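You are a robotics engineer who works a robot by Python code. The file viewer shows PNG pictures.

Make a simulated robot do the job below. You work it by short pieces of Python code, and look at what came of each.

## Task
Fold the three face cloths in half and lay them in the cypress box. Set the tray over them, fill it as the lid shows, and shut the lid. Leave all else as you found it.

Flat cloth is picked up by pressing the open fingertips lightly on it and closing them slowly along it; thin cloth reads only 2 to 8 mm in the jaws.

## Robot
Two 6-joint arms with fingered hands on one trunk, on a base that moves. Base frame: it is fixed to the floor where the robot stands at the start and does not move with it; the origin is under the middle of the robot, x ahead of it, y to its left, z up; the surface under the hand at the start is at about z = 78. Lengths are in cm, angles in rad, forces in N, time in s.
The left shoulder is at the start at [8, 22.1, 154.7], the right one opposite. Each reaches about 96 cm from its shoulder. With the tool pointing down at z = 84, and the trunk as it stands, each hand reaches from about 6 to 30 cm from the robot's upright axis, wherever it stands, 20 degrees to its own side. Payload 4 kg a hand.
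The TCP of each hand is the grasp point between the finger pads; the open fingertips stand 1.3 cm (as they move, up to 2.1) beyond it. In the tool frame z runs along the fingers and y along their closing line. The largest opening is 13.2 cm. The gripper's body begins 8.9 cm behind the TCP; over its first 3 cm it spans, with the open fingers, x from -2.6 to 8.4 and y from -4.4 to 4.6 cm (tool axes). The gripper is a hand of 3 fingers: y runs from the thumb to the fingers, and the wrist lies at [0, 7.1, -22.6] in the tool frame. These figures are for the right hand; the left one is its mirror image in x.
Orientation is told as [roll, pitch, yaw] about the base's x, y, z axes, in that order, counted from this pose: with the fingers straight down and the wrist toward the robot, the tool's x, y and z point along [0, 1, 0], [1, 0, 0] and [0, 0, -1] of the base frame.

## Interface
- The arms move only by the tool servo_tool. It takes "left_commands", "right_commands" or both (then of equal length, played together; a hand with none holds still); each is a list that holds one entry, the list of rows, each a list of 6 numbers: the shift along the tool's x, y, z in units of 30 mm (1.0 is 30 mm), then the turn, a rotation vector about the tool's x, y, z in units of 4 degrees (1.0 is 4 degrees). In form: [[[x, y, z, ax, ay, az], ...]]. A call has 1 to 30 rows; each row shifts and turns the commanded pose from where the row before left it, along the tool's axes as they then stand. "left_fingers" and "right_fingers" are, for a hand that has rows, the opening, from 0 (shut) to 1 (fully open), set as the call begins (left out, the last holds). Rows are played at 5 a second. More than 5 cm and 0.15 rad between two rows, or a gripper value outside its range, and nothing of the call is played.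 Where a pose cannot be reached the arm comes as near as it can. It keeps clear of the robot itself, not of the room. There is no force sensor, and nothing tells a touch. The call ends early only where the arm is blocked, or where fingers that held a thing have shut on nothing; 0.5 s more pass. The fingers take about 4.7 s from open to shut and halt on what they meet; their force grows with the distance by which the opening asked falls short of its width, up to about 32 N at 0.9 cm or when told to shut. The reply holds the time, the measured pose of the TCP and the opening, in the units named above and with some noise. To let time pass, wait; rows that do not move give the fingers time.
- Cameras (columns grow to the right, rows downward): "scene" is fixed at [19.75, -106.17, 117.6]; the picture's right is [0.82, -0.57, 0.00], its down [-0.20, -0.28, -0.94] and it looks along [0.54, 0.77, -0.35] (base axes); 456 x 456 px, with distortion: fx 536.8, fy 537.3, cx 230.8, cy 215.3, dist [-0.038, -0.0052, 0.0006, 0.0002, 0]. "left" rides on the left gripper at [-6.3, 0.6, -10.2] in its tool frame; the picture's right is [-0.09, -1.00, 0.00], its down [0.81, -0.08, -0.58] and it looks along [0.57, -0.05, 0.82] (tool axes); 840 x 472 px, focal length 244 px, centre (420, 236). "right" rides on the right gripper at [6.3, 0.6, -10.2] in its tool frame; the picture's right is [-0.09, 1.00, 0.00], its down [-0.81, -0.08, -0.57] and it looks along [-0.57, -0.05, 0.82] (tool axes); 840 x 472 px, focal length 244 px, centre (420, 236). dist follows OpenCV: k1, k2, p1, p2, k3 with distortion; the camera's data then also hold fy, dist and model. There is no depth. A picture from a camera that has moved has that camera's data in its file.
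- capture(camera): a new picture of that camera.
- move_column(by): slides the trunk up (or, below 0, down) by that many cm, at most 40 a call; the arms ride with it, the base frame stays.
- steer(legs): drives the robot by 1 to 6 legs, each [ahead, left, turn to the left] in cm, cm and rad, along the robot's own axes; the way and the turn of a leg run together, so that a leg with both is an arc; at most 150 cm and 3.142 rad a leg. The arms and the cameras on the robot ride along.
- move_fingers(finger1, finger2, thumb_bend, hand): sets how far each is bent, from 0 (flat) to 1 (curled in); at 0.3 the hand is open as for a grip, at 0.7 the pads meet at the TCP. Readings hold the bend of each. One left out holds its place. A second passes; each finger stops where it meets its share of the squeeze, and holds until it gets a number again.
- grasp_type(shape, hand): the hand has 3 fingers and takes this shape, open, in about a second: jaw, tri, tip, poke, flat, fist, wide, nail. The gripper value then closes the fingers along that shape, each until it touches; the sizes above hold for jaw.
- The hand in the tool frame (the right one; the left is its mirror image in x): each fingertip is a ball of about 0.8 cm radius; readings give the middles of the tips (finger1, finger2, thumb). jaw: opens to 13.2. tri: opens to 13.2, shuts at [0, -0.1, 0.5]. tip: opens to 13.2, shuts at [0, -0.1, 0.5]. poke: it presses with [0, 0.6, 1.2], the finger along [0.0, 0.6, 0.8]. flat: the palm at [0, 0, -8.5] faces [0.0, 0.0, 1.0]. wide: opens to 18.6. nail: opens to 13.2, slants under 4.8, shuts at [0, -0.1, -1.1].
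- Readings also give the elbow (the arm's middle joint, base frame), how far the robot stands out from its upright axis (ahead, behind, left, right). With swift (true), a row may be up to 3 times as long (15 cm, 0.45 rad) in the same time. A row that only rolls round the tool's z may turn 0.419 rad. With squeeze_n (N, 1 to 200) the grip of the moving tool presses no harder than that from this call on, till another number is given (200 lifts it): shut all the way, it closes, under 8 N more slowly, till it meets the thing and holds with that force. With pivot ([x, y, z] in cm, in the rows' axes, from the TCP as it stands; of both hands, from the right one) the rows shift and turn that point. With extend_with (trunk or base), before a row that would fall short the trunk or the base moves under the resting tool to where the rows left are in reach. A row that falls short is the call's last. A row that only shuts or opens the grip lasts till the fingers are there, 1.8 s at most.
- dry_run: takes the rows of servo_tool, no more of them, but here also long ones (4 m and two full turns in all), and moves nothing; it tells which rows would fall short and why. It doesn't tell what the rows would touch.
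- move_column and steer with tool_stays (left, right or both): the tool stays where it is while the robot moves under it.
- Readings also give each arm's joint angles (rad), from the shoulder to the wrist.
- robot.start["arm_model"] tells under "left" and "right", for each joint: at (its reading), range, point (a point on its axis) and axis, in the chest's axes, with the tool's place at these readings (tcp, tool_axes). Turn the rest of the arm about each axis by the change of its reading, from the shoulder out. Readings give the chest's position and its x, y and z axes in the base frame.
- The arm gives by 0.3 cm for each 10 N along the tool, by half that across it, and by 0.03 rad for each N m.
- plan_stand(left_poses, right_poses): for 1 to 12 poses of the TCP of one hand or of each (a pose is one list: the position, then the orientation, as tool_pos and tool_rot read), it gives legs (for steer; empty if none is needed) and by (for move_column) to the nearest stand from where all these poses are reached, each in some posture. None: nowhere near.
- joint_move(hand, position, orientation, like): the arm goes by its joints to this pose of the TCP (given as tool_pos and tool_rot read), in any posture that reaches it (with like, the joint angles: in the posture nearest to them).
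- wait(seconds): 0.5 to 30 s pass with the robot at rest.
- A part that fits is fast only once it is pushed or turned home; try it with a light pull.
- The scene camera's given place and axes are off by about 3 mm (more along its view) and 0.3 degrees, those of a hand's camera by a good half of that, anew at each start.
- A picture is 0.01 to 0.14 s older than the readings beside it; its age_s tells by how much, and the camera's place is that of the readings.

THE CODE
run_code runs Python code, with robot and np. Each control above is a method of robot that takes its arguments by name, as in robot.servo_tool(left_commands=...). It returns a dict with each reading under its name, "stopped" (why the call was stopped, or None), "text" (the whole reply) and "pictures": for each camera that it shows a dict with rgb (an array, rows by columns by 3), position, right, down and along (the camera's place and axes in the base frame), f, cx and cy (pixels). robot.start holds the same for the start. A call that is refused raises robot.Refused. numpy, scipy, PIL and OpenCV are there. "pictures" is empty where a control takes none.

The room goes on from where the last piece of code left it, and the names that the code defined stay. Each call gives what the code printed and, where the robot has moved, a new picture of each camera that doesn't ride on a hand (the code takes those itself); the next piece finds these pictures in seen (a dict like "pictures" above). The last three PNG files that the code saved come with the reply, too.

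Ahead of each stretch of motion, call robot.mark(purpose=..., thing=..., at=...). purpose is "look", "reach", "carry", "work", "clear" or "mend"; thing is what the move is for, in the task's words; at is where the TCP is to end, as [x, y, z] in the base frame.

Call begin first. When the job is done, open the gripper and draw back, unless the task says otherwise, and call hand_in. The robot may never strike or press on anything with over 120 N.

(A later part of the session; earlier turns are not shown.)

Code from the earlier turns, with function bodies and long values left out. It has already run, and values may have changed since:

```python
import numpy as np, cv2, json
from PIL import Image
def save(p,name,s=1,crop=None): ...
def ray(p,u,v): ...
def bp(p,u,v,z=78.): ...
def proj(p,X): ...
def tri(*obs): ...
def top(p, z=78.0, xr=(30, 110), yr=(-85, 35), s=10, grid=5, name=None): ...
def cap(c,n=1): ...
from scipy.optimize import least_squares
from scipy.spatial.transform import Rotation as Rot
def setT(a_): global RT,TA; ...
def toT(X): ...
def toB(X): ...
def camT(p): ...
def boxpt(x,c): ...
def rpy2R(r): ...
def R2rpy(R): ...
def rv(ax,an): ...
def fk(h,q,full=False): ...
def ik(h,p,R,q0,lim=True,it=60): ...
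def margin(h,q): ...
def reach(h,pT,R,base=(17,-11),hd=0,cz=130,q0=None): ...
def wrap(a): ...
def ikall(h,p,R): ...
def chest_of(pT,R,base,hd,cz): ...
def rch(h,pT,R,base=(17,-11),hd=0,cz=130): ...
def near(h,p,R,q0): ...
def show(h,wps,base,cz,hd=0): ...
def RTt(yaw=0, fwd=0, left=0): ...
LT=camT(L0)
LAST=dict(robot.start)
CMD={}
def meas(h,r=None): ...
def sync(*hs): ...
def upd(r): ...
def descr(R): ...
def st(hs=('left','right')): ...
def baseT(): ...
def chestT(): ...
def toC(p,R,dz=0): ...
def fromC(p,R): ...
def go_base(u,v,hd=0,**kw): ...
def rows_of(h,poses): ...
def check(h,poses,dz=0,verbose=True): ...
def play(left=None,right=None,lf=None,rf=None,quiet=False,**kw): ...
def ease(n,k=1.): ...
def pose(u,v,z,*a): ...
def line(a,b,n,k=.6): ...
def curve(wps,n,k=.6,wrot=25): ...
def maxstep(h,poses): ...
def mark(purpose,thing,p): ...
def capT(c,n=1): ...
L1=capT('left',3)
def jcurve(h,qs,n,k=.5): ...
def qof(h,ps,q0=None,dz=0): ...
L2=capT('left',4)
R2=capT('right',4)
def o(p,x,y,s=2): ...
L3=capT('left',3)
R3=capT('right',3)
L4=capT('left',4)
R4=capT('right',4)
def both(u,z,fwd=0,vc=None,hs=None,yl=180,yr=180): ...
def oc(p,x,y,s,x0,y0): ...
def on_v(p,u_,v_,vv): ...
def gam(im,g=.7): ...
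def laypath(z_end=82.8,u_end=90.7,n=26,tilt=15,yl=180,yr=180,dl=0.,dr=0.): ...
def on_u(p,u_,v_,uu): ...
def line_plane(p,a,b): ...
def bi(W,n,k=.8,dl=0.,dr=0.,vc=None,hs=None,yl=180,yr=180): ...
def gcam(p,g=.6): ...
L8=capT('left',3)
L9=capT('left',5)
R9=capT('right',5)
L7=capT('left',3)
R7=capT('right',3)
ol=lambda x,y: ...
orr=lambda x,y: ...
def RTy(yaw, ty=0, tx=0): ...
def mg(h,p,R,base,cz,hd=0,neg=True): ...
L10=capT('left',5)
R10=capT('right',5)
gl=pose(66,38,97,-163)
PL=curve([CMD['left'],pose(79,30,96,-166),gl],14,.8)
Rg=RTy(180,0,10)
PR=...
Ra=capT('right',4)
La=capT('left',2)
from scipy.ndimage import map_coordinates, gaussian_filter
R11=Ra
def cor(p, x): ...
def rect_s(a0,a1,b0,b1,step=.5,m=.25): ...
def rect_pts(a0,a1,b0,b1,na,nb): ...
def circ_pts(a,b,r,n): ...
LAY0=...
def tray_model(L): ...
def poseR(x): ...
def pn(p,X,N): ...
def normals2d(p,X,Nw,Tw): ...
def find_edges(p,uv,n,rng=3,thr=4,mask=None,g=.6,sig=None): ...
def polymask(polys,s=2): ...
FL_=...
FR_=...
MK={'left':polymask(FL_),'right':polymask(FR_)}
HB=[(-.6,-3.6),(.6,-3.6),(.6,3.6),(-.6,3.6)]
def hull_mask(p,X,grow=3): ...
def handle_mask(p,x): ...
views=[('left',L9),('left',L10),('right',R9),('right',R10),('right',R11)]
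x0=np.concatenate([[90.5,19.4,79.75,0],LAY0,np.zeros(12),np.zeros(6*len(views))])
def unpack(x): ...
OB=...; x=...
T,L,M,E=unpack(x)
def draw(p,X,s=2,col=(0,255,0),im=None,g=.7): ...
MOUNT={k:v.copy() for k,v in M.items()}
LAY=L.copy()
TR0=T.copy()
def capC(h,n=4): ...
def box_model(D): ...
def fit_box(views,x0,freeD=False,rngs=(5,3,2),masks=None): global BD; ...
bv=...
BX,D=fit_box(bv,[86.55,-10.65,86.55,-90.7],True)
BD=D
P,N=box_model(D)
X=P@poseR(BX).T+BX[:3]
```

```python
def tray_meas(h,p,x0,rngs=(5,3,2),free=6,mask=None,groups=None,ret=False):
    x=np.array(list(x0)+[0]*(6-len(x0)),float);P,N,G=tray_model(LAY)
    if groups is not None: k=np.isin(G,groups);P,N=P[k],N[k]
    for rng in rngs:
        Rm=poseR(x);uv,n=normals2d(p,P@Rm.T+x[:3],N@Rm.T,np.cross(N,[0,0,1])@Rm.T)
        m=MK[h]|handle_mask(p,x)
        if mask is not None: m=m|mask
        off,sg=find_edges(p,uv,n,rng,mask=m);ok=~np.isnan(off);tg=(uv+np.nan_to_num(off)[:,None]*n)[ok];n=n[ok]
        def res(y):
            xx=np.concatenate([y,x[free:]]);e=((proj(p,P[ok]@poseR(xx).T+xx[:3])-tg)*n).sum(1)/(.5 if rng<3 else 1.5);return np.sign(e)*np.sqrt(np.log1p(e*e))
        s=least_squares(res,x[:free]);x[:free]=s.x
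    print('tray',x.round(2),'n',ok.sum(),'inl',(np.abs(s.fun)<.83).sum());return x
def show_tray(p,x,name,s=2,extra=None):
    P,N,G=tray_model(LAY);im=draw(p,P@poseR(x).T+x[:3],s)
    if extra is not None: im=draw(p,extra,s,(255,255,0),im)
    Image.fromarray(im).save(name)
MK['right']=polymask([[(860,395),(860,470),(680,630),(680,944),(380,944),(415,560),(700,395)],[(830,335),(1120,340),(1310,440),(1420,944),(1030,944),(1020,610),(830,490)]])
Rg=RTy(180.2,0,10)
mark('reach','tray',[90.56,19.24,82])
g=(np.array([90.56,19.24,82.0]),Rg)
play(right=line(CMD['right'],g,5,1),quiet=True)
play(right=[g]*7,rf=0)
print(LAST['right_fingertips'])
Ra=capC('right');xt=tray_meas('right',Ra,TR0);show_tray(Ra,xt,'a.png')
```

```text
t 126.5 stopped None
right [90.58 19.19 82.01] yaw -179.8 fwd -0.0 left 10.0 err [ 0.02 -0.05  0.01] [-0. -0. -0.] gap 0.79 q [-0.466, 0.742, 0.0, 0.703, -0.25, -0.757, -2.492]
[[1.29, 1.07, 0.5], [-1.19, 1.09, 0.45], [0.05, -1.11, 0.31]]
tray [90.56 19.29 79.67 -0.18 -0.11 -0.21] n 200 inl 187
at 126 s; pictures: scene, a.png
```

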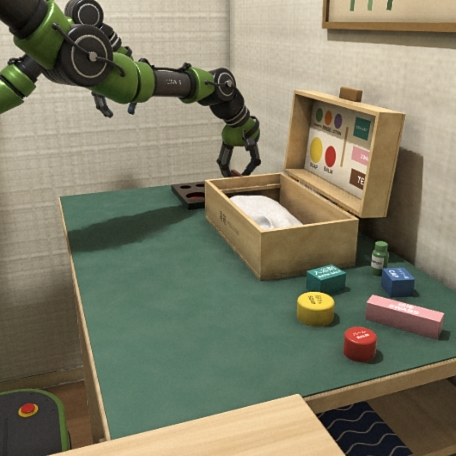

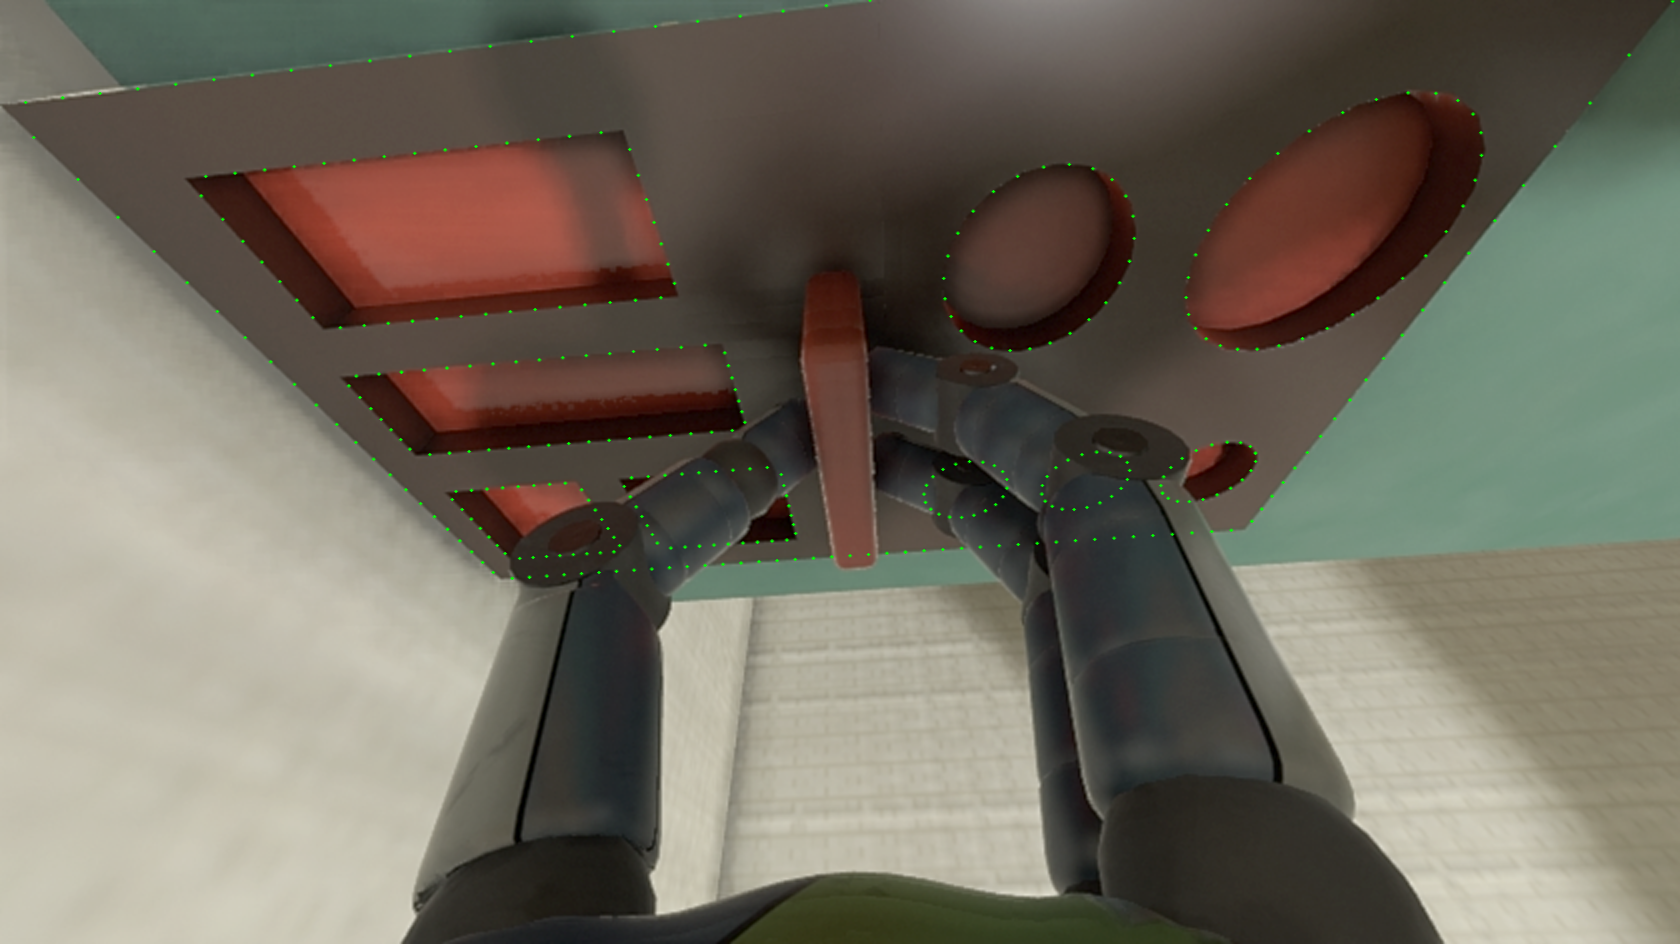

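```python
def in_hand(h,x):
    p,R=meas(h);return R.T@(x[:3]-p),R.T@poseR(x)
def tcp_for(ih,x):
    R=poseR(np.array(x,float))@ih[1].T;return np.array(x[:3],float)-R@ih[0],R
def obj_now(h,ih):
    p,R=meas(h);e=Rot.from_matrix(R@ih[1]).as_euler('xyz',degrees=True);return np.concatenate([p+R@ih[0],[e[2],e[0],e[1]]])
IH=in_hand('right',np.array([90.56,19.29,79.62,-.18,0,0]))
mark('carry','tray',[86.6,-10.6,88.5])
PR=curve([CMD['right'],tcp_for(IH,[90,19.3,82.5,0]),tcp_for(IH,[86,19.3,87,0])],10,.7)
check('right',PR);play(right=PR)
Ra=capC('right');xt=tray_meas('right',Ra,obj_now('right',IH),(8,5,3,2));show_tray(Ra,xt,'a.png');print(obj_now('right',IH).round(2),LAST['right_fingertips'])
```

```text
right n 10 min margin 0.44 max step 0.07 end q [-0.49  0.57  0.    1.21 -0.21 -1.09 -2.56]
t 129.2 stopped None
right [85.97 19.08 89.47] yaw -179.8 fwd 0.1 left 9.9 err [-0.04 -0.12  0.08] [-0.1 -0.1 -0.2] gap 0.82 q [-0.503, 0.562, 0.0, 1.234, -0.218, -1.107, -2.55]
tray [86.24 19.15 86.97 -0.46  0.04  0.64] n 113 inl 60
[85.96 19.18 87.08 -0.18 -0.06 -0.11] [[1.29, 1.07, 0.5], [-1.19, 1.09, 0.45], [0.05, -1.11, 0.31]]
at 129 s; pictures: scene, a.png
```

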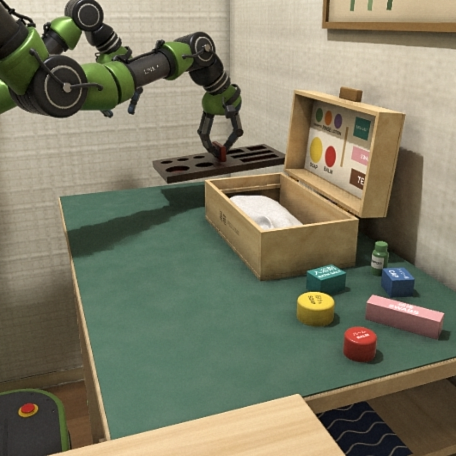

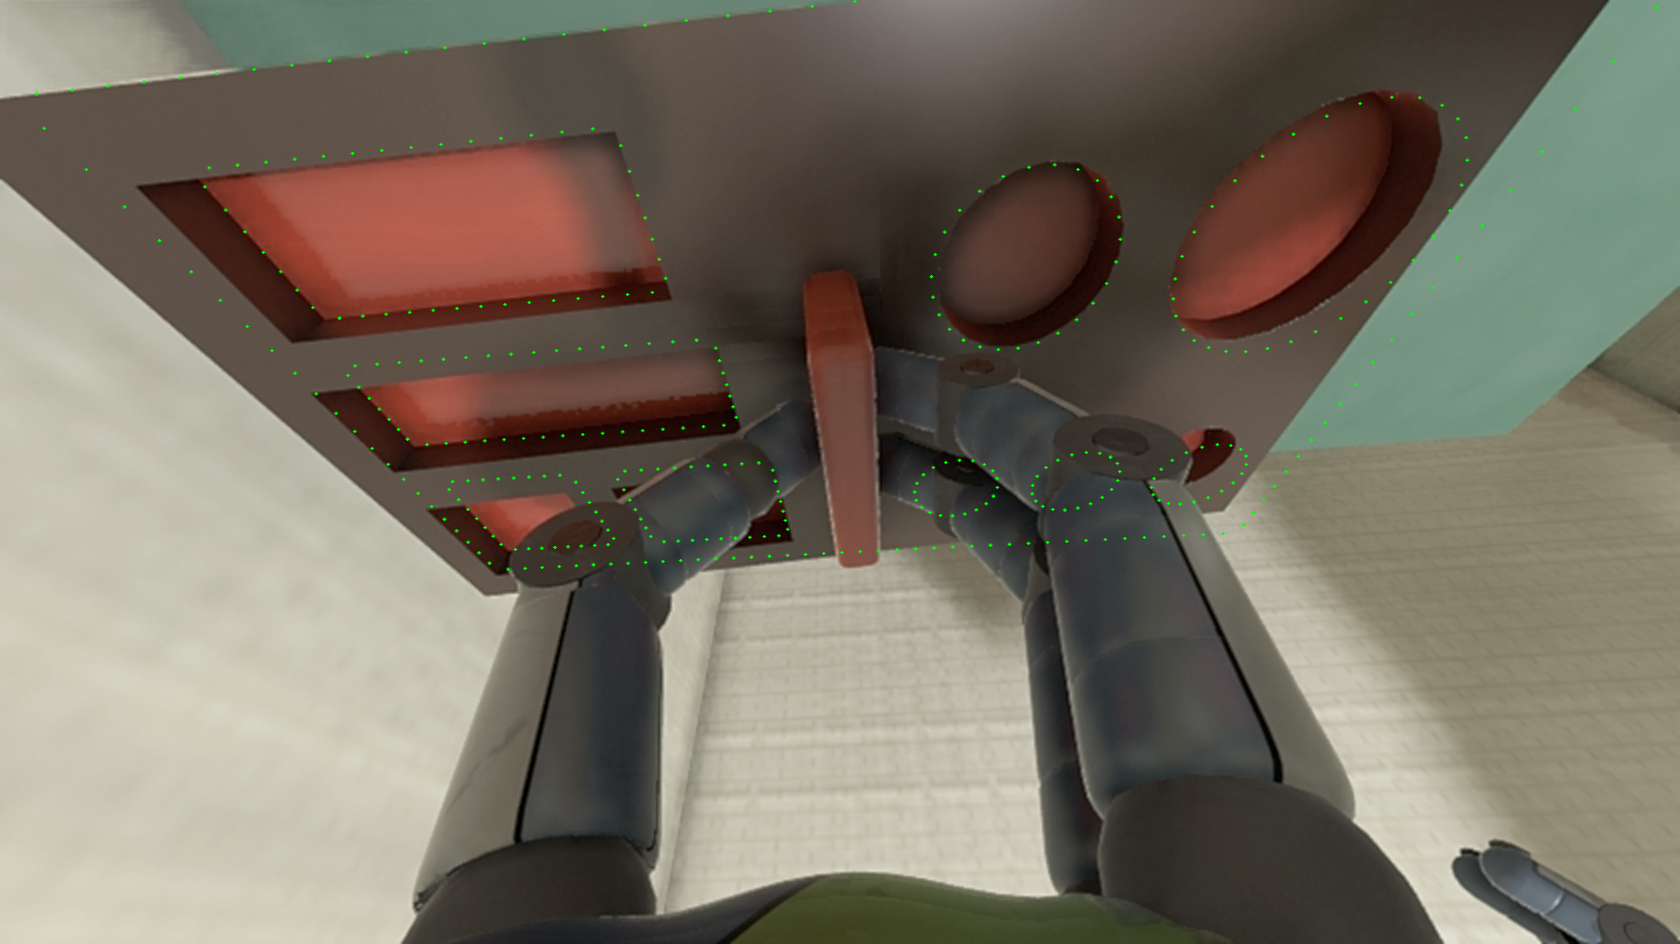

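```python
import io,contextlib
def tray_score(h,p,x):
    P,N,G=tray_model(LAY);Rm=poseR(x);uv,n=normals2d(p,P@Rm.T+x[:3],N@Rm.T,np.cross(N,[0,0,1])@Rm.T)
    off,sg=find_edges(p,uv,n,2,mask=MK[h]|handle_mask(p,x));return np.sum(np.abs(np.nan_to_num(off,nan=9))<.7)
def tray_multi(h,p,x0,pits=(0,-1.5,1.5,-3,3,-4.5,4.5,-6,6)):
    best=None
    for dp in pits:
        x=np.array(x0,float);piv=x[:3]+poseR(x)@[0,0,2];x[5]+=dp;x[:3]=piv-poseR(x)@[0,0,2]
        with contextlib.redirect_stdout(io.StringIO()): x=tray_meas(h,p,x,(7,4,2,2))
        s=tray_score(h,p,x)
        if best is None or s>best[0]: best=(s,x)
    print('tray',best[1].round(2),'score',best[0]);return best[1]
xt=tray_multi('right',Ra,obj_now('right',IH));show_tray(Ra,xt,'a.png')
```

```text
tray [86.06 19.14 87.15 -0.52 -0.64 -3.94] score 190
at 129 s; pictures: a.png
```

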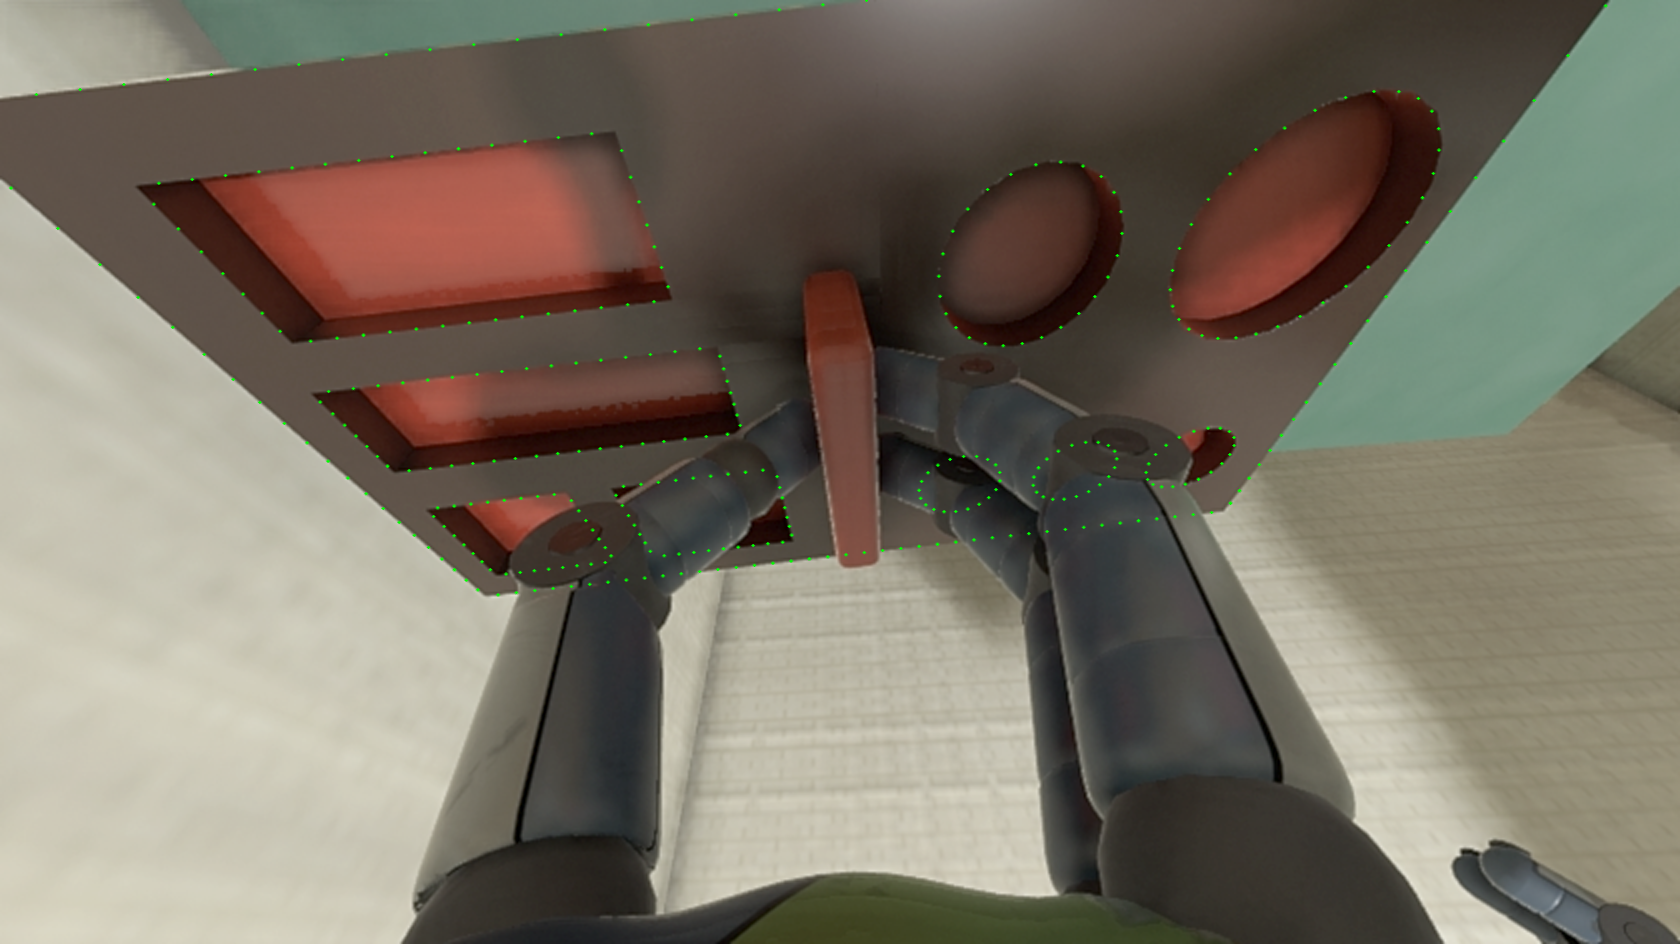

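```python
IH=in_hand('right',xt)
W=[[81,16,89.8,-10],[77,8,90.6,-42],[78,-2,90.6,-76],[83.5,-9,90.3,-89],[86.57,-10.63,89.6,-90.77]]
PR=curve([CMD['right']]+[tcp_for(IH,w) for w in W],28,.7)
def corners(ps,ih,ha,hb,h):
    p,R=ps;return (np.array([[a,b,z] for a in np.linspace(-ha,ha,7) for b in (-hb,hb) for z in (0,-h)])@ih[1].T+ih[0])@R.T+p
for ps in PR[::3]:
    C=corners(ps,IH,14.64,7.8,1.6);k=C[:,1]<6.5
    print(ps[0].round(1),'max u near box %.1f'%(C[k,0].max() if k.any() else 0),'min z %.1f'%C[:,2].min(),'max v %.1f'%C[:,1].max())
check('right',PR);print(maxstep('right',PR))
```

```text
[85.4 18.9 89.7] max u near box 0.0 min z 84.9 max v 27.1
[82.7 17.3 91.4] max u near box 0.0 min z 87.0 max v 26.7
[80.1 14.7 92.3] max u near box 92.1 min z 88.4 max v 26.1
[77.8 11.3 92.8] max u near box 86.8 min z 88.9 max v 25.3
[77.   7.2 92.9] max u near box 92.9 min z 89.0 max v 23.2
[77.3  2.7 92.9] max u near box 91.4 min z 89.0 max v 19.4
[77.9 -1.8 92.9] max u near box 89.2 min z 89.0 max v 14.4
[80.7 -6.6 92.8] max u near box 90.1 min z 88.9 max v 8.9
[84.1 -9.6 92.5] max u near box 92.2 min z 88.6 max v 5.2
[ 86.5 -10.7  91.9] max u near box 94.6 min z 88.0 max v 4.1
right n 28 min margin 0.15 max step 0.06 end q [-0.13  0.49  0.    1.42 -0.67 -1.78 -1.56]
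(np.float64(1.99), np.float64(0.092))
at 129 s; pictures: none, as the robot has not moved
```

```python
mark('carry','tray',[86.6,-10.6,88.5])
play(right=PR)
Ra=capC('right');xt=tray_multi('right',Ra,obj_now('right',IH),(0,-1.5,1.5,-3,3));print(obj_now('right',IH).round(2))
def traymask(p,x): 
    return hull_mask(p,np.array([[a,b,z] for a in (-14.64,14.64) for b in (-7.8,7.8) for z in (0,-1.6)])@poseR(x).T+x[:3],3)
P,N=box_model(BD);show_tray(Ra,xt,'a.png',extra=P@poseR(BX).T+BX[:3])
S5=capT('scene',3);save(S5,'c.png',5,(170,80,420,300))
```

```text
t 136.0 stopped None
right [ 86.48 -10.76  91.97] yaw 90.1 fwd 10.5 left 3.8 err [ 0.   -0.06  0.05] [-0.   0.1  0.1] gap 0.77 q [-0.134, 0.487, 0.0, 1.443, -0.668, -1.794, -1.562]
tray [ 86.53 -10.71  89.65 -90.41   0.07   1.65] score 193
[ 86.57 -10.7   89.65 -90.68  -0.12  -0.03]
at 136 s; pictures: scene, a.png, c.png
```

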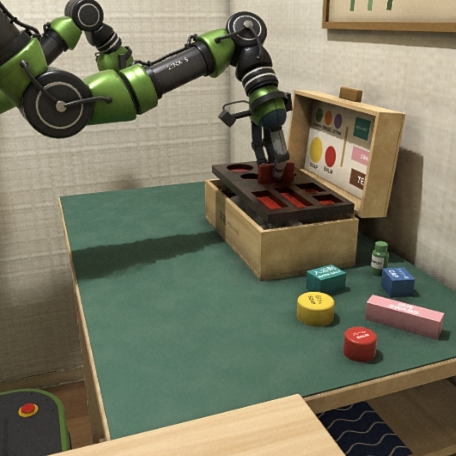

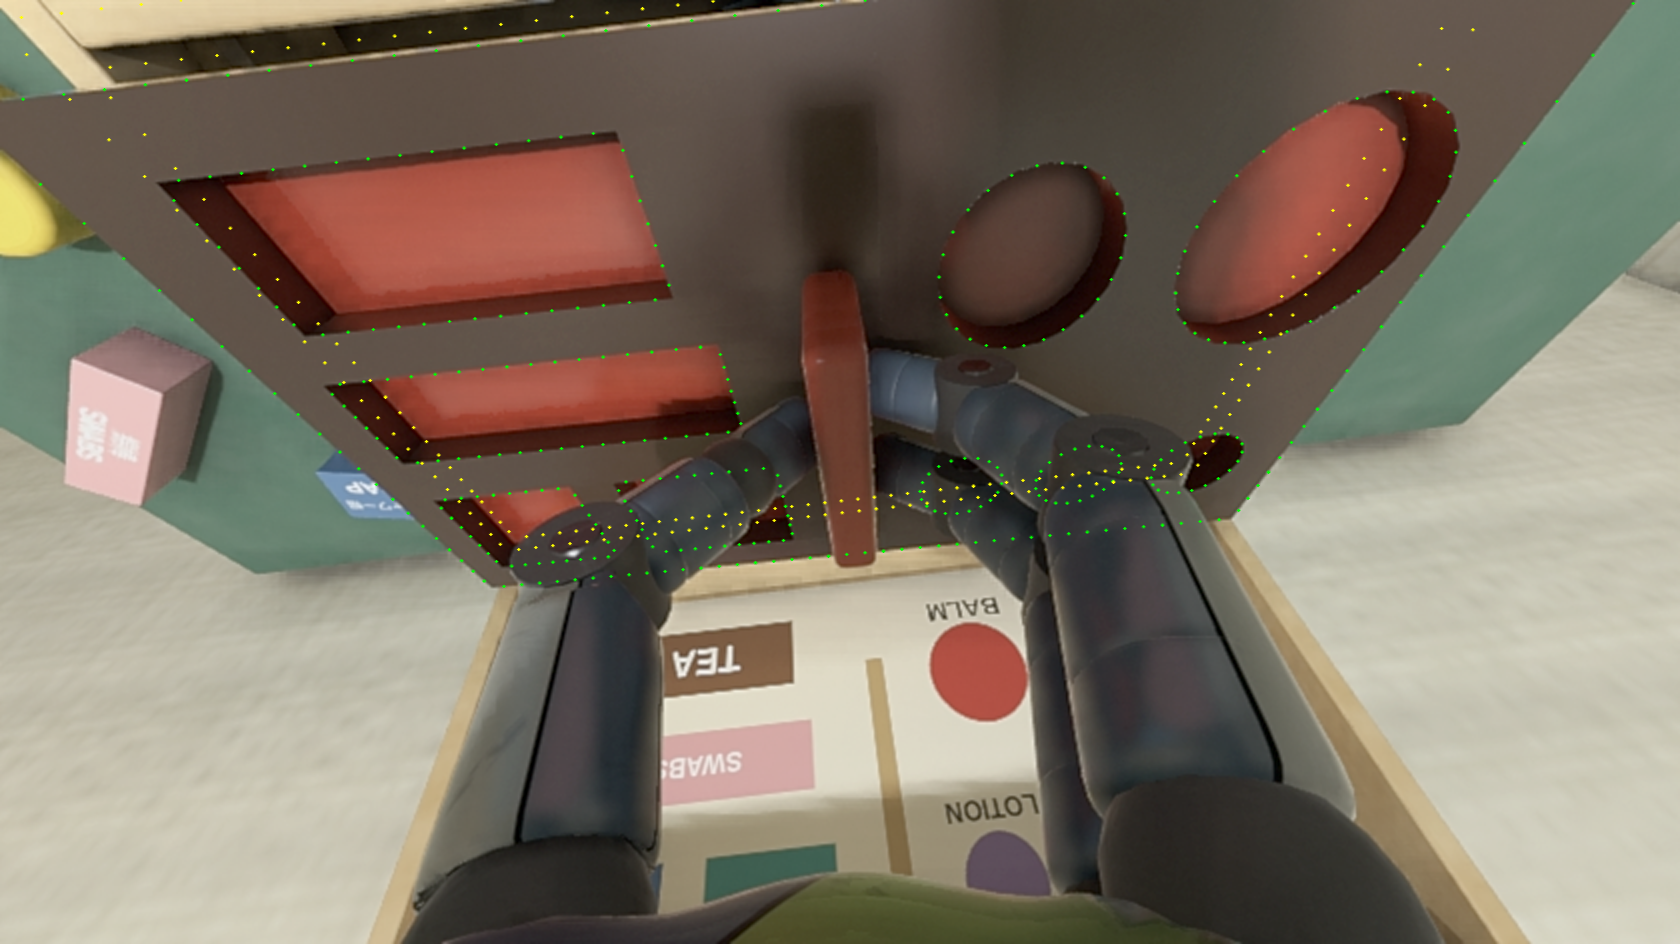

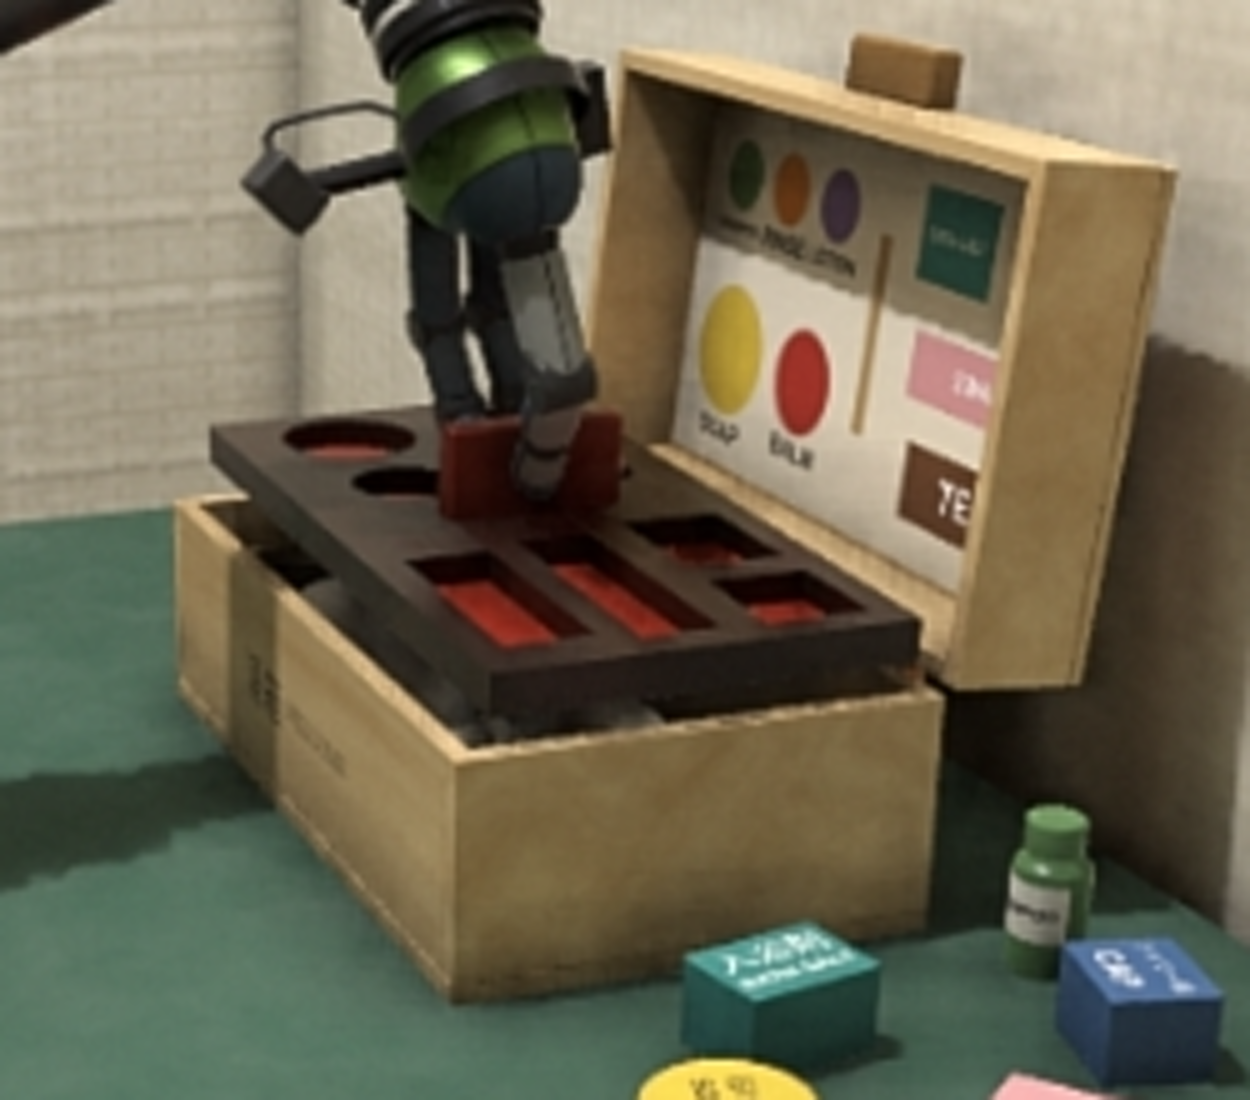

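```python
RaT=dict(Ra)
def uncor(p,x):
    q=dict(p);B=np.stack([p['right'],p['down'],p['along']],1);A=B@Rot.from_rotvec(np.radians(x[3:])).as_matrix().T
    q['position']=p['position']-A@x[:3];q['right'],q['down'],q['along']=A.T;return q
R12=uncor(Ra,MOUNT['right'])
MKopen={'left':polymask([[(500,325),(600,420),(570,600),(650,944),(330,944),(345,480),(425,370)],[(1075,440),(1140,415),(1280,590),(1280,944),(1010,944),(1085,620)]]),
 'right':polymask([[(600,430),(590,600),(660,944),(370,944),(380,600),(510,410)],[(1115,330),(1200,310),(1390,470),(1430,944),(1060,944),(1095,420)]])}
MK34={'left':polymask(FL_),'right':polymask(FR_)}
# tray on the table: all views
tv=[('left',L9,MK34),('left',L10,MK34),('right',R9,MK34),('right',R10,MK34),('right',R11,MK34),('left',LT,MKopen),('left',L2,MKopen),('right',R2,MKopen),('left',L1,MKopen),('right',R3,MK34)]
BX0=np.array([87.05,-10.72,86.65,-89.4])
def boxmask(p,x):
    X=np.array([[a,b,z] for a in (-15.7,15.7) for b in (-8.9,8.9) for z in (0,-8.65)])@poseR(x).T+x[:3];return hull_mask(p,X,4)
# box before the nudge
bv0=[('left',L1,MKopen),('left',L2,MKopen),('right',R2,MKopen),('left',L3,MK34),('right',R3,MK34),('left',L4,MK34),('right',R4,MK34)]
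bv1=[('left',L7,MK34),('right',R7,MK34),('right',R10,MK34),('left',L10,MK34)]
allv={id(p):p for _,p,_ in tv+bv0+bv1};ids=list(allv)
def unp(x): return x[:4],x[4:8],x[8:12],x[12:15],{'left':x[15:21],'right':x[21:27]},x[27],dict(zip(ids,x[28:].reshape(-1,6)))
x=np.concatenate([TR0,BX0,BX,BD,MOUNT['left'],MOUNT['right'],[1.],np.zeros(6*len(ids))])
PT,NT,GT=tray_model(LAY)
def sets(x):
    T,B0,B1,D,M,sc,E=unp(x);PB,NB=box_model(D)
    return [(tv,PT*sc,NT,T),(bv0,PB,NB,B0),(bv1,PB,NB,B1)],M,E
for rng in (5,3,2,1.5):
    S_,M,E=sets(x);OB=[]
    for si,(vs,P,N,T) in enumerate(S_):
        Rm=poseR(T)
        for h,p,mk in vs:
            q=cor(p,M[h]+E[id(p)]);uv,n=normals2d(q,P@Rm.T+T[:3],N@Rm.T,np.cross(N,[0,0,1])@Rm.T);m=mk[h]
            if si==0:
                m=m|handle_mask(q,T)
                if h=='right' and p is not R11 or p is L1: m=m|boxmask(q,BX0 if any(p is z for z in (R2,R3,L1)) else BX)
            off,sg=find_edges(p,uv,n,rng,mask=m);ok=~np.isnan(off);OB.append((ok,(uv+np.nan_to_num(off)[:,None]*n)[ok],n[ok]))
    def res(x):
        S_,M,E=sets(x);r=[];k=0
        for vs,P,N,T in S_:
            X=P@poseR(T).T+T[:3]
            for h,p,mk in vs:
                ok,uv,n=OB[k];k+=1
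                if ok.sum()<2: continue
                e=((proj(cor(p,M[h]+E[id(p)]),X[ok])-uv)*n).sum(1)/(.5 if rng<3 else 1.5);r.append(.6*np.sign(e)*np.sqrt(np.log1p(e*e)))
        return np.concatenate(r+[x[15:27]/.17,(x[28:].reshape(-1,6)/[.05,.05,.05,.06,.06,.06]).ravel()])
    x=least_squares(res,x,max_nfev=8).x
T,B0,B1,D,M,sc,E=unp(x);print(T.round(2),B0.round(2),B1.round(2),D.round(2),sc);print({k:v.round(2) for k,v in M.items()});print(np.array(list(E.values())).round(2));print([int(ok.sum()) for ok,_,_ in OB])
P,N=box_model(D);q=cor(R12,M['right']);im=draw(q,P@poseR(B1).T+B1[:3],4,(255,0,0));Image.fromarray(im[:400,:1700]).save('a.png')
```

```text
[90.67 19.5  79.59  0.2 ] [ 87.   -10.5   86.62 -89.82] [ 86.62 -10.42  86.63 -90.77] [14.79  7.99  0.83] 0.999599457496457
{'left': array([-0.02, -0.08, -0.26, -0.06,  0.23, -0.05]), 'right': array([-0.17,  0.05,  0.24, -0.04, -0.01,  0.04])}
[[ 0.    0.01  0.01 -0.01  0.01 -0.  ]
 [-0.02  0.    0.01 -0.    0.02 -0.  ]
 [-0.01 -0.    0.01  0.02 -0.    0.  ]
 [-0.01 -0.01 -0.    0.02  0.   -0.  ]
 [-0.04 -0.03  0.01 -0.   -0.04 -0.  ]
 [ 0.01 -0.    0.   -0.    0.01  0.  ]
 [-0.01 -0.   -0.02 -0.    0.    0.03]
 [ 0.01  0.04 -0.01 -0.02 -0.   -0.01]
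 [ 0.02  0.02 -0.02 -0.04 -0.01 -0.  ]
 [ 0.02  0.    0.02 -0.03  0.02  0.01]
 [ 0.   -0.01  0.01  0.01  0.   -0.02]
 [ 0.01 -0.01 -0.01  0.01  0.   -0.01]
 [ 0.01 -0.   -0.01 -0.    0.01  0.  ]
 [-0.02 -0.01 -0.01  0.02 -0.01 -0.01]
 [-0.    0.   -0.01  0.01  0.   -0.  ]]
[371, 364, 207, 226, 242, 87, 133, 153, 92, 162, 72, 236, 166, 162, 165, 111, 105, 213, 211, 81, 230]
at 136 s; pictures: a.png
```

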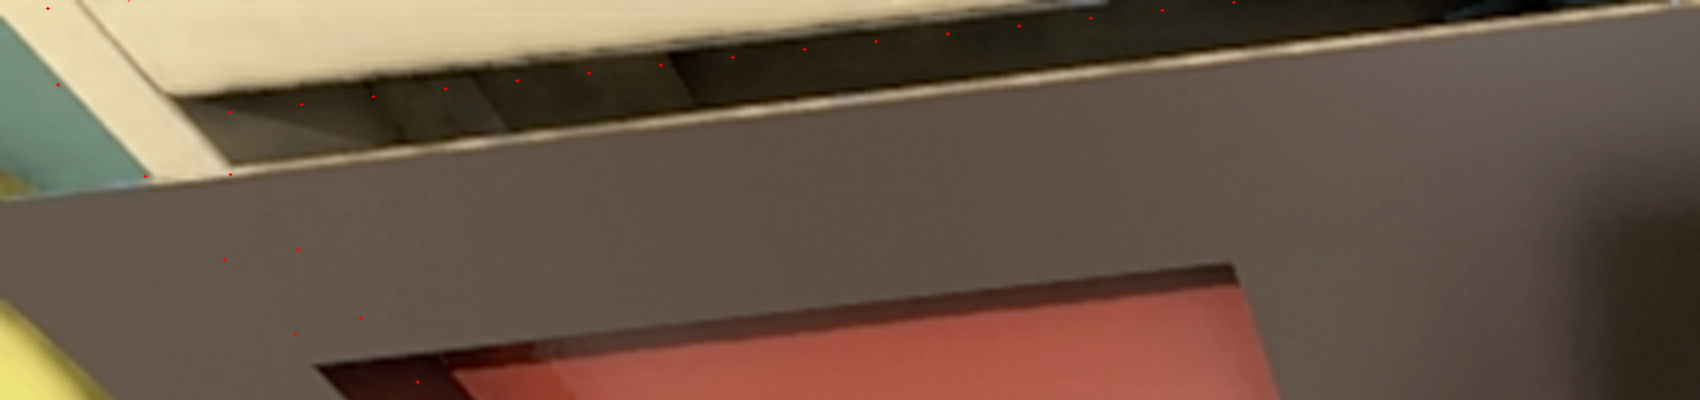

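```python
MOUNT={k:v.copy() for k,v in M.items()};BX=B1.copy();BD=D.copy()
C=lambda h,p: cor(p,MOUNT[h])
def o(p,x,y,s=2): return (p,(x+.5)/s,(y+.5)/s)
def oc(p,x,y,s,x0,y0): return (p,x0+(x+.5)/s,y0+(y+.5)/s)
q=C('right',R12)
X1,e=tri(oc(C('right',R7),174,758,3,120,0),o(C('left',L8),1588,279));print(X1,e,proj(q,X1)*2,(792,622))
def blob(p,seed,tol=45):
    im=p['rgb'].astype(float);c=im[int(seed[1])-1:int(seed[1])+2,int(seed[0])-1:int(seed[0])+2].mean((0,1))
    nc=im/(im.sum(2,keepdims=True)+1);d=np.linalg.norm(nc-c/c.sum(),axis=2);m=(d<tol/300).astype(np.uint8)
    n,lab=cv2.connectedComponents(m);m=(lab==lab[int(seed[1]),int(seed[0])]).astype(np.uint8)
    cn=max(cv2.findContours(m,cv2.RETR_EXTERNAL,cv2.CHAIN_APPROX_NONE)[0],key=len)[:,0,:]+.5;return cn
def circ_center(p,seed,n0):
    cn=blob(p,seed);d=ray(p,cn[:,0],cn[:,1]);Y=p['position']+d*(((X1-p['position'])@n0)/(d@n0))[:,None]
    e1=np.cross(n0,[0,0,1]);e1/=np.linalg.norm(e1);e2=np.cross(n0,e1);a=(Y-X1)@e1;b=(Y-X1)@e2
    s=np.linalg.lstsq(np.stack([2*a,2*b,np.ones_like(a)],1),a*a+b*b,rcond=None)[0]
    return (X1+s[0]*e1+s[1]*e2).round(2),round(np.sqrt(s[2]+s[0]**2+s[1]**2),2)
n0=np.array([np.cos(np.radians(7)),-.013,-np.sin(np.radians(7))])
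print('balm L7',circ_center(C('left',L7),(360+1007/3,871/3),n0));print('balm R7',circ_center(C('right',R7),(120+235/3,1060/3),n0));print('balm now',circ_center(q,(978/2,672/2),n0))
xt=tray_multi('right',q,xt,(0,))
P,N=box_model(BD);Rm=poseR(BX);X=P@Rm.T+BX[:3];uv,n=normals2d(q,X,N@Rm.T,np.cross(N,[0,0,1])@Rm.T)
off,sg=find_edges(q,uv,n,7,thr=15,mask=MK['right']|traymask(q,xt),sig=20)
for i in np.where(~np.isnan(off))[0]:
    Y=bp(q,*(uv[i]+off[i]*n[i]),BX[2]);print(P[i,:2].round(1),((Y-X[i])@(Rm@N[i])).round(2),N[i,:2],end=' | ')
```

```text
[100.44 -14.31  89.13] [0. 0.] [791.78723878 622.82149167] (792, 622)
balm L7 (array([100.93,  -6.1 ,  92.26]), np.float64(2.05))
balm R7 (array([100.97,  -6.39,  92.61]), np.float64(1.66))
balm now (array([100.93,  -5.99,  92.22]), np.float64(2.04))
tray [ 86.74 -10.76  89.64 -90.4    0.13   1.67] score 193
[ 5.5 -8. ] -0.09 [-0.  1.] | [ 6.2 -8. ] -0.1 [-0.  1.] | [ 7. -8.] -0.09 [-0.  1.] | [ 7.7 -8. ] -0.1 [-0.  1.] | [ 8.4 -8. ] -0.09 [-0.  1.] | [ 9.2 -8. ] -0.1 [-0.  1.] | [ 9.9 -8. ] -0.1 [-0.  1.] | [10.6 -8. ] -0.12 [-0.  1.] | [11.4 -8. ] -0.12 [-0.  1.] | [12.1 -8. ] -0.13 [-0.  1.] | [12.8 -8. ] -0.16 [-0.  1.] | [13.5 -8. ] -0.15 [-0.  1.] | [14.3 -8. ] -0.15 [-0.  1.] | [15.6 -8.3] -0.08 [1. 0.] |
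at 136 s; pictures: none, as the robot has not moved
```

```python
def cmd_for(h,ih,x):
    # commanded pose that brings the held thing to x, allowing for the present tracking error
    p1,R1=tcp_for(ih,x);p,R=meas(h);pc,Rc=CMD[h];return p1+(pc-p),(Rc@R.T)@R1
IH=in_hand('right',xt)
g=cmd_for('right',IH,[86.53,-10.37,88.65,-90.9,0,0])
play(right=line(CMD['right'],g,4,1))
q=capC('right');xt=tray_multi('right',q,obj_now('right',IH),(0,-1,1));print(obj_now('right',IH).round(2))
print('balm now',circ_center(q,proj(q,[100.93,-6.1,92.26]),n0))
P,N=box_model(BD);show_tray(q,xt,'a.png',extra=P@poseR(BX).T+BX[:3])
```

```text
t 137.2 stopped None
right [ 86.35 -10.36  90.96] yaw 89.5 fwd 10.4 left 2.2 err [ 0.07 -0.13  0.04] [0.1 0.1 0. ] gap 0.77 q [-0.154, 0.483, 0.0, 1.415, -0.696, -1.785, -1.531]
tray [ 86.6  -10.43  88.62 -90.96   0.06   0.34] score 189
[ 86.6  -10.43  88.63 -90.97   0.03   0.18]
balm now (array([100.93,  -6.01,  92.21]), np.float64(2.05))
at 137 s; pictures: scene, a.png
```

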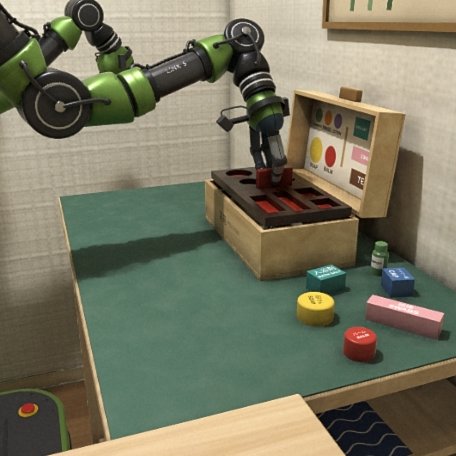

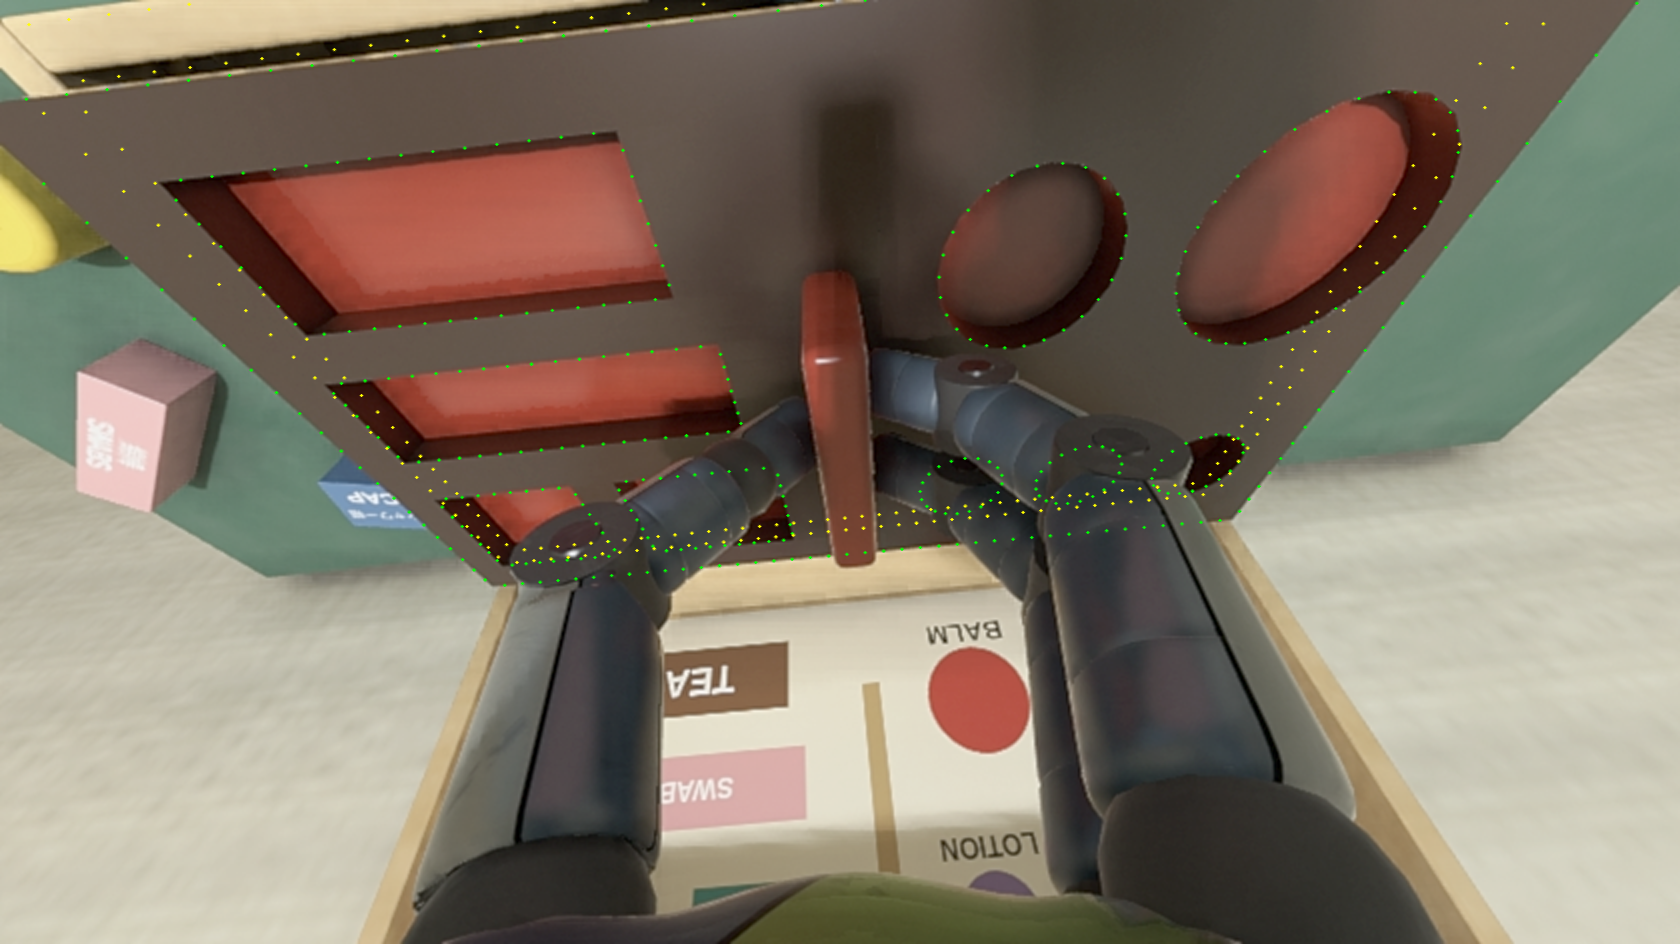

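```python
IH=in_hand('right',xt)
g=cmd_for('right',IH,[86.53,-10.36,87.2,-90.9,0,0]);m=cmd_for('right',IH,[86.53,-10.36,88.45,-90.9,0,0])
play(right=[m]+line(m,g,4,.3))
q=capC('right');xt=tray_multi('right',q,obj_now('right',IH),(0,-1.5,1.5));print(obj_now('right',IH).round(2))
P,N=box_model(BD);show_tray(q,xt,'a.png',extra=P@poseR(BX).T+BX[:3])
```

```text
t 138.6 stopped None
right [ 86.27 -10.22  89.53] yaw 89.5 fwd 10.2 left 1.7 err [ 0.06 -0.07  0.03] [-0.   0.2 -0. ] gap 0.77 q [-0.161, 0.476, 0.0, 1.381, -0.702, -1.763, -1.506]
tray [ 86.51 -10.29  87.19 -90.97  -0.19  -0.1 ] score 185
[ 86.51 -10.31  87.19 -90.96  -0.11  -0.18]
at 139 s; pictures: scene, a.png
```

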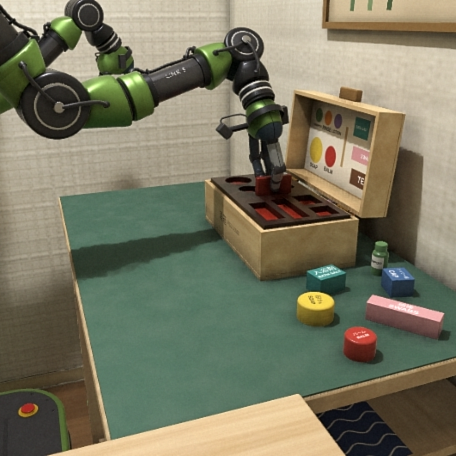

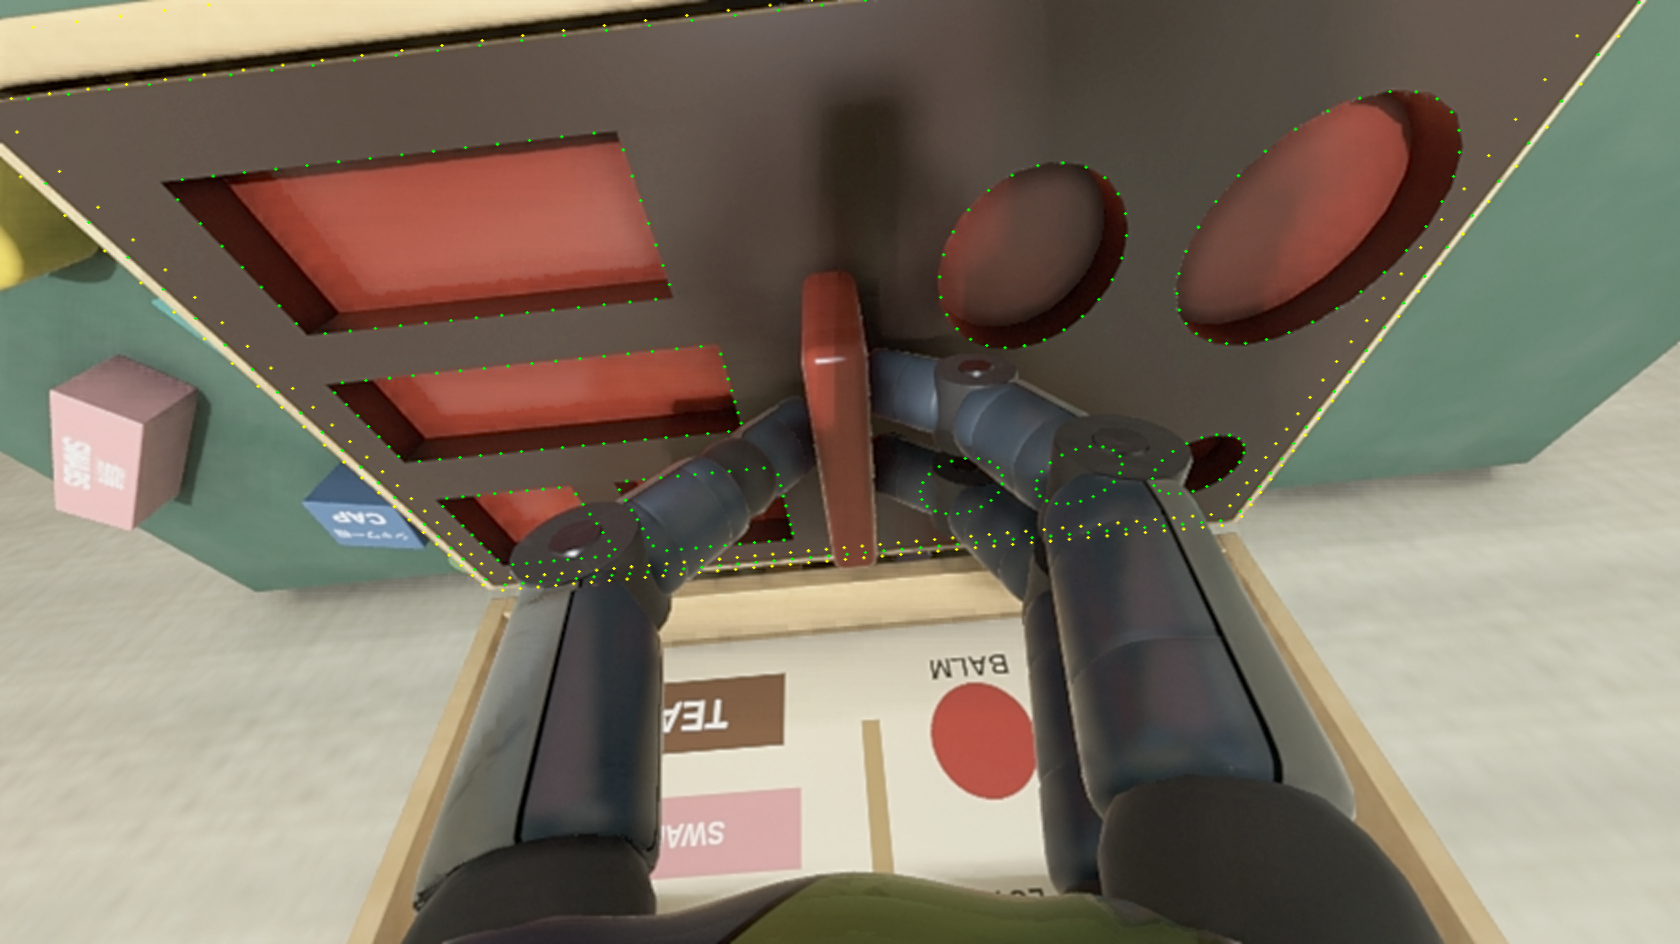

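```python
IH=in_hand('right',xt)
g=cmd_for('right',IH,[86.51,-10.36,86.15,-90.9,0,0])
play(right=line(CMD['right'],g,4,.8))
q=capC('right');xt=tray_multi('right',q,obj_now('right',IH),(0,));print(obj_now('right',IH).round(2))
P,N=box_model(BD);show_tray(q,xt,'a.png',extra=P@poseR(BX).T+BX[:3])
```

```text
t 139.8 stopped None
right [ 86.28 -10.31  88.55] yaw 89.6 fwd 10.7 left 2.0 err [ 0.07 -0.09  0.09] [ 0.2 -0.1 -0. ] gap 0.77 q [-0.157, 0.466, 0.0, 1.37, -0.695, -1.735, -1.485]
tray [ 86.54 -10.38  86.22 -90.92   0.43   0.18] score 189
[ 86.53 -10.37  86.21 -90.87   0.33   0.25]
at 140 s; pictures: scene, a.png
```

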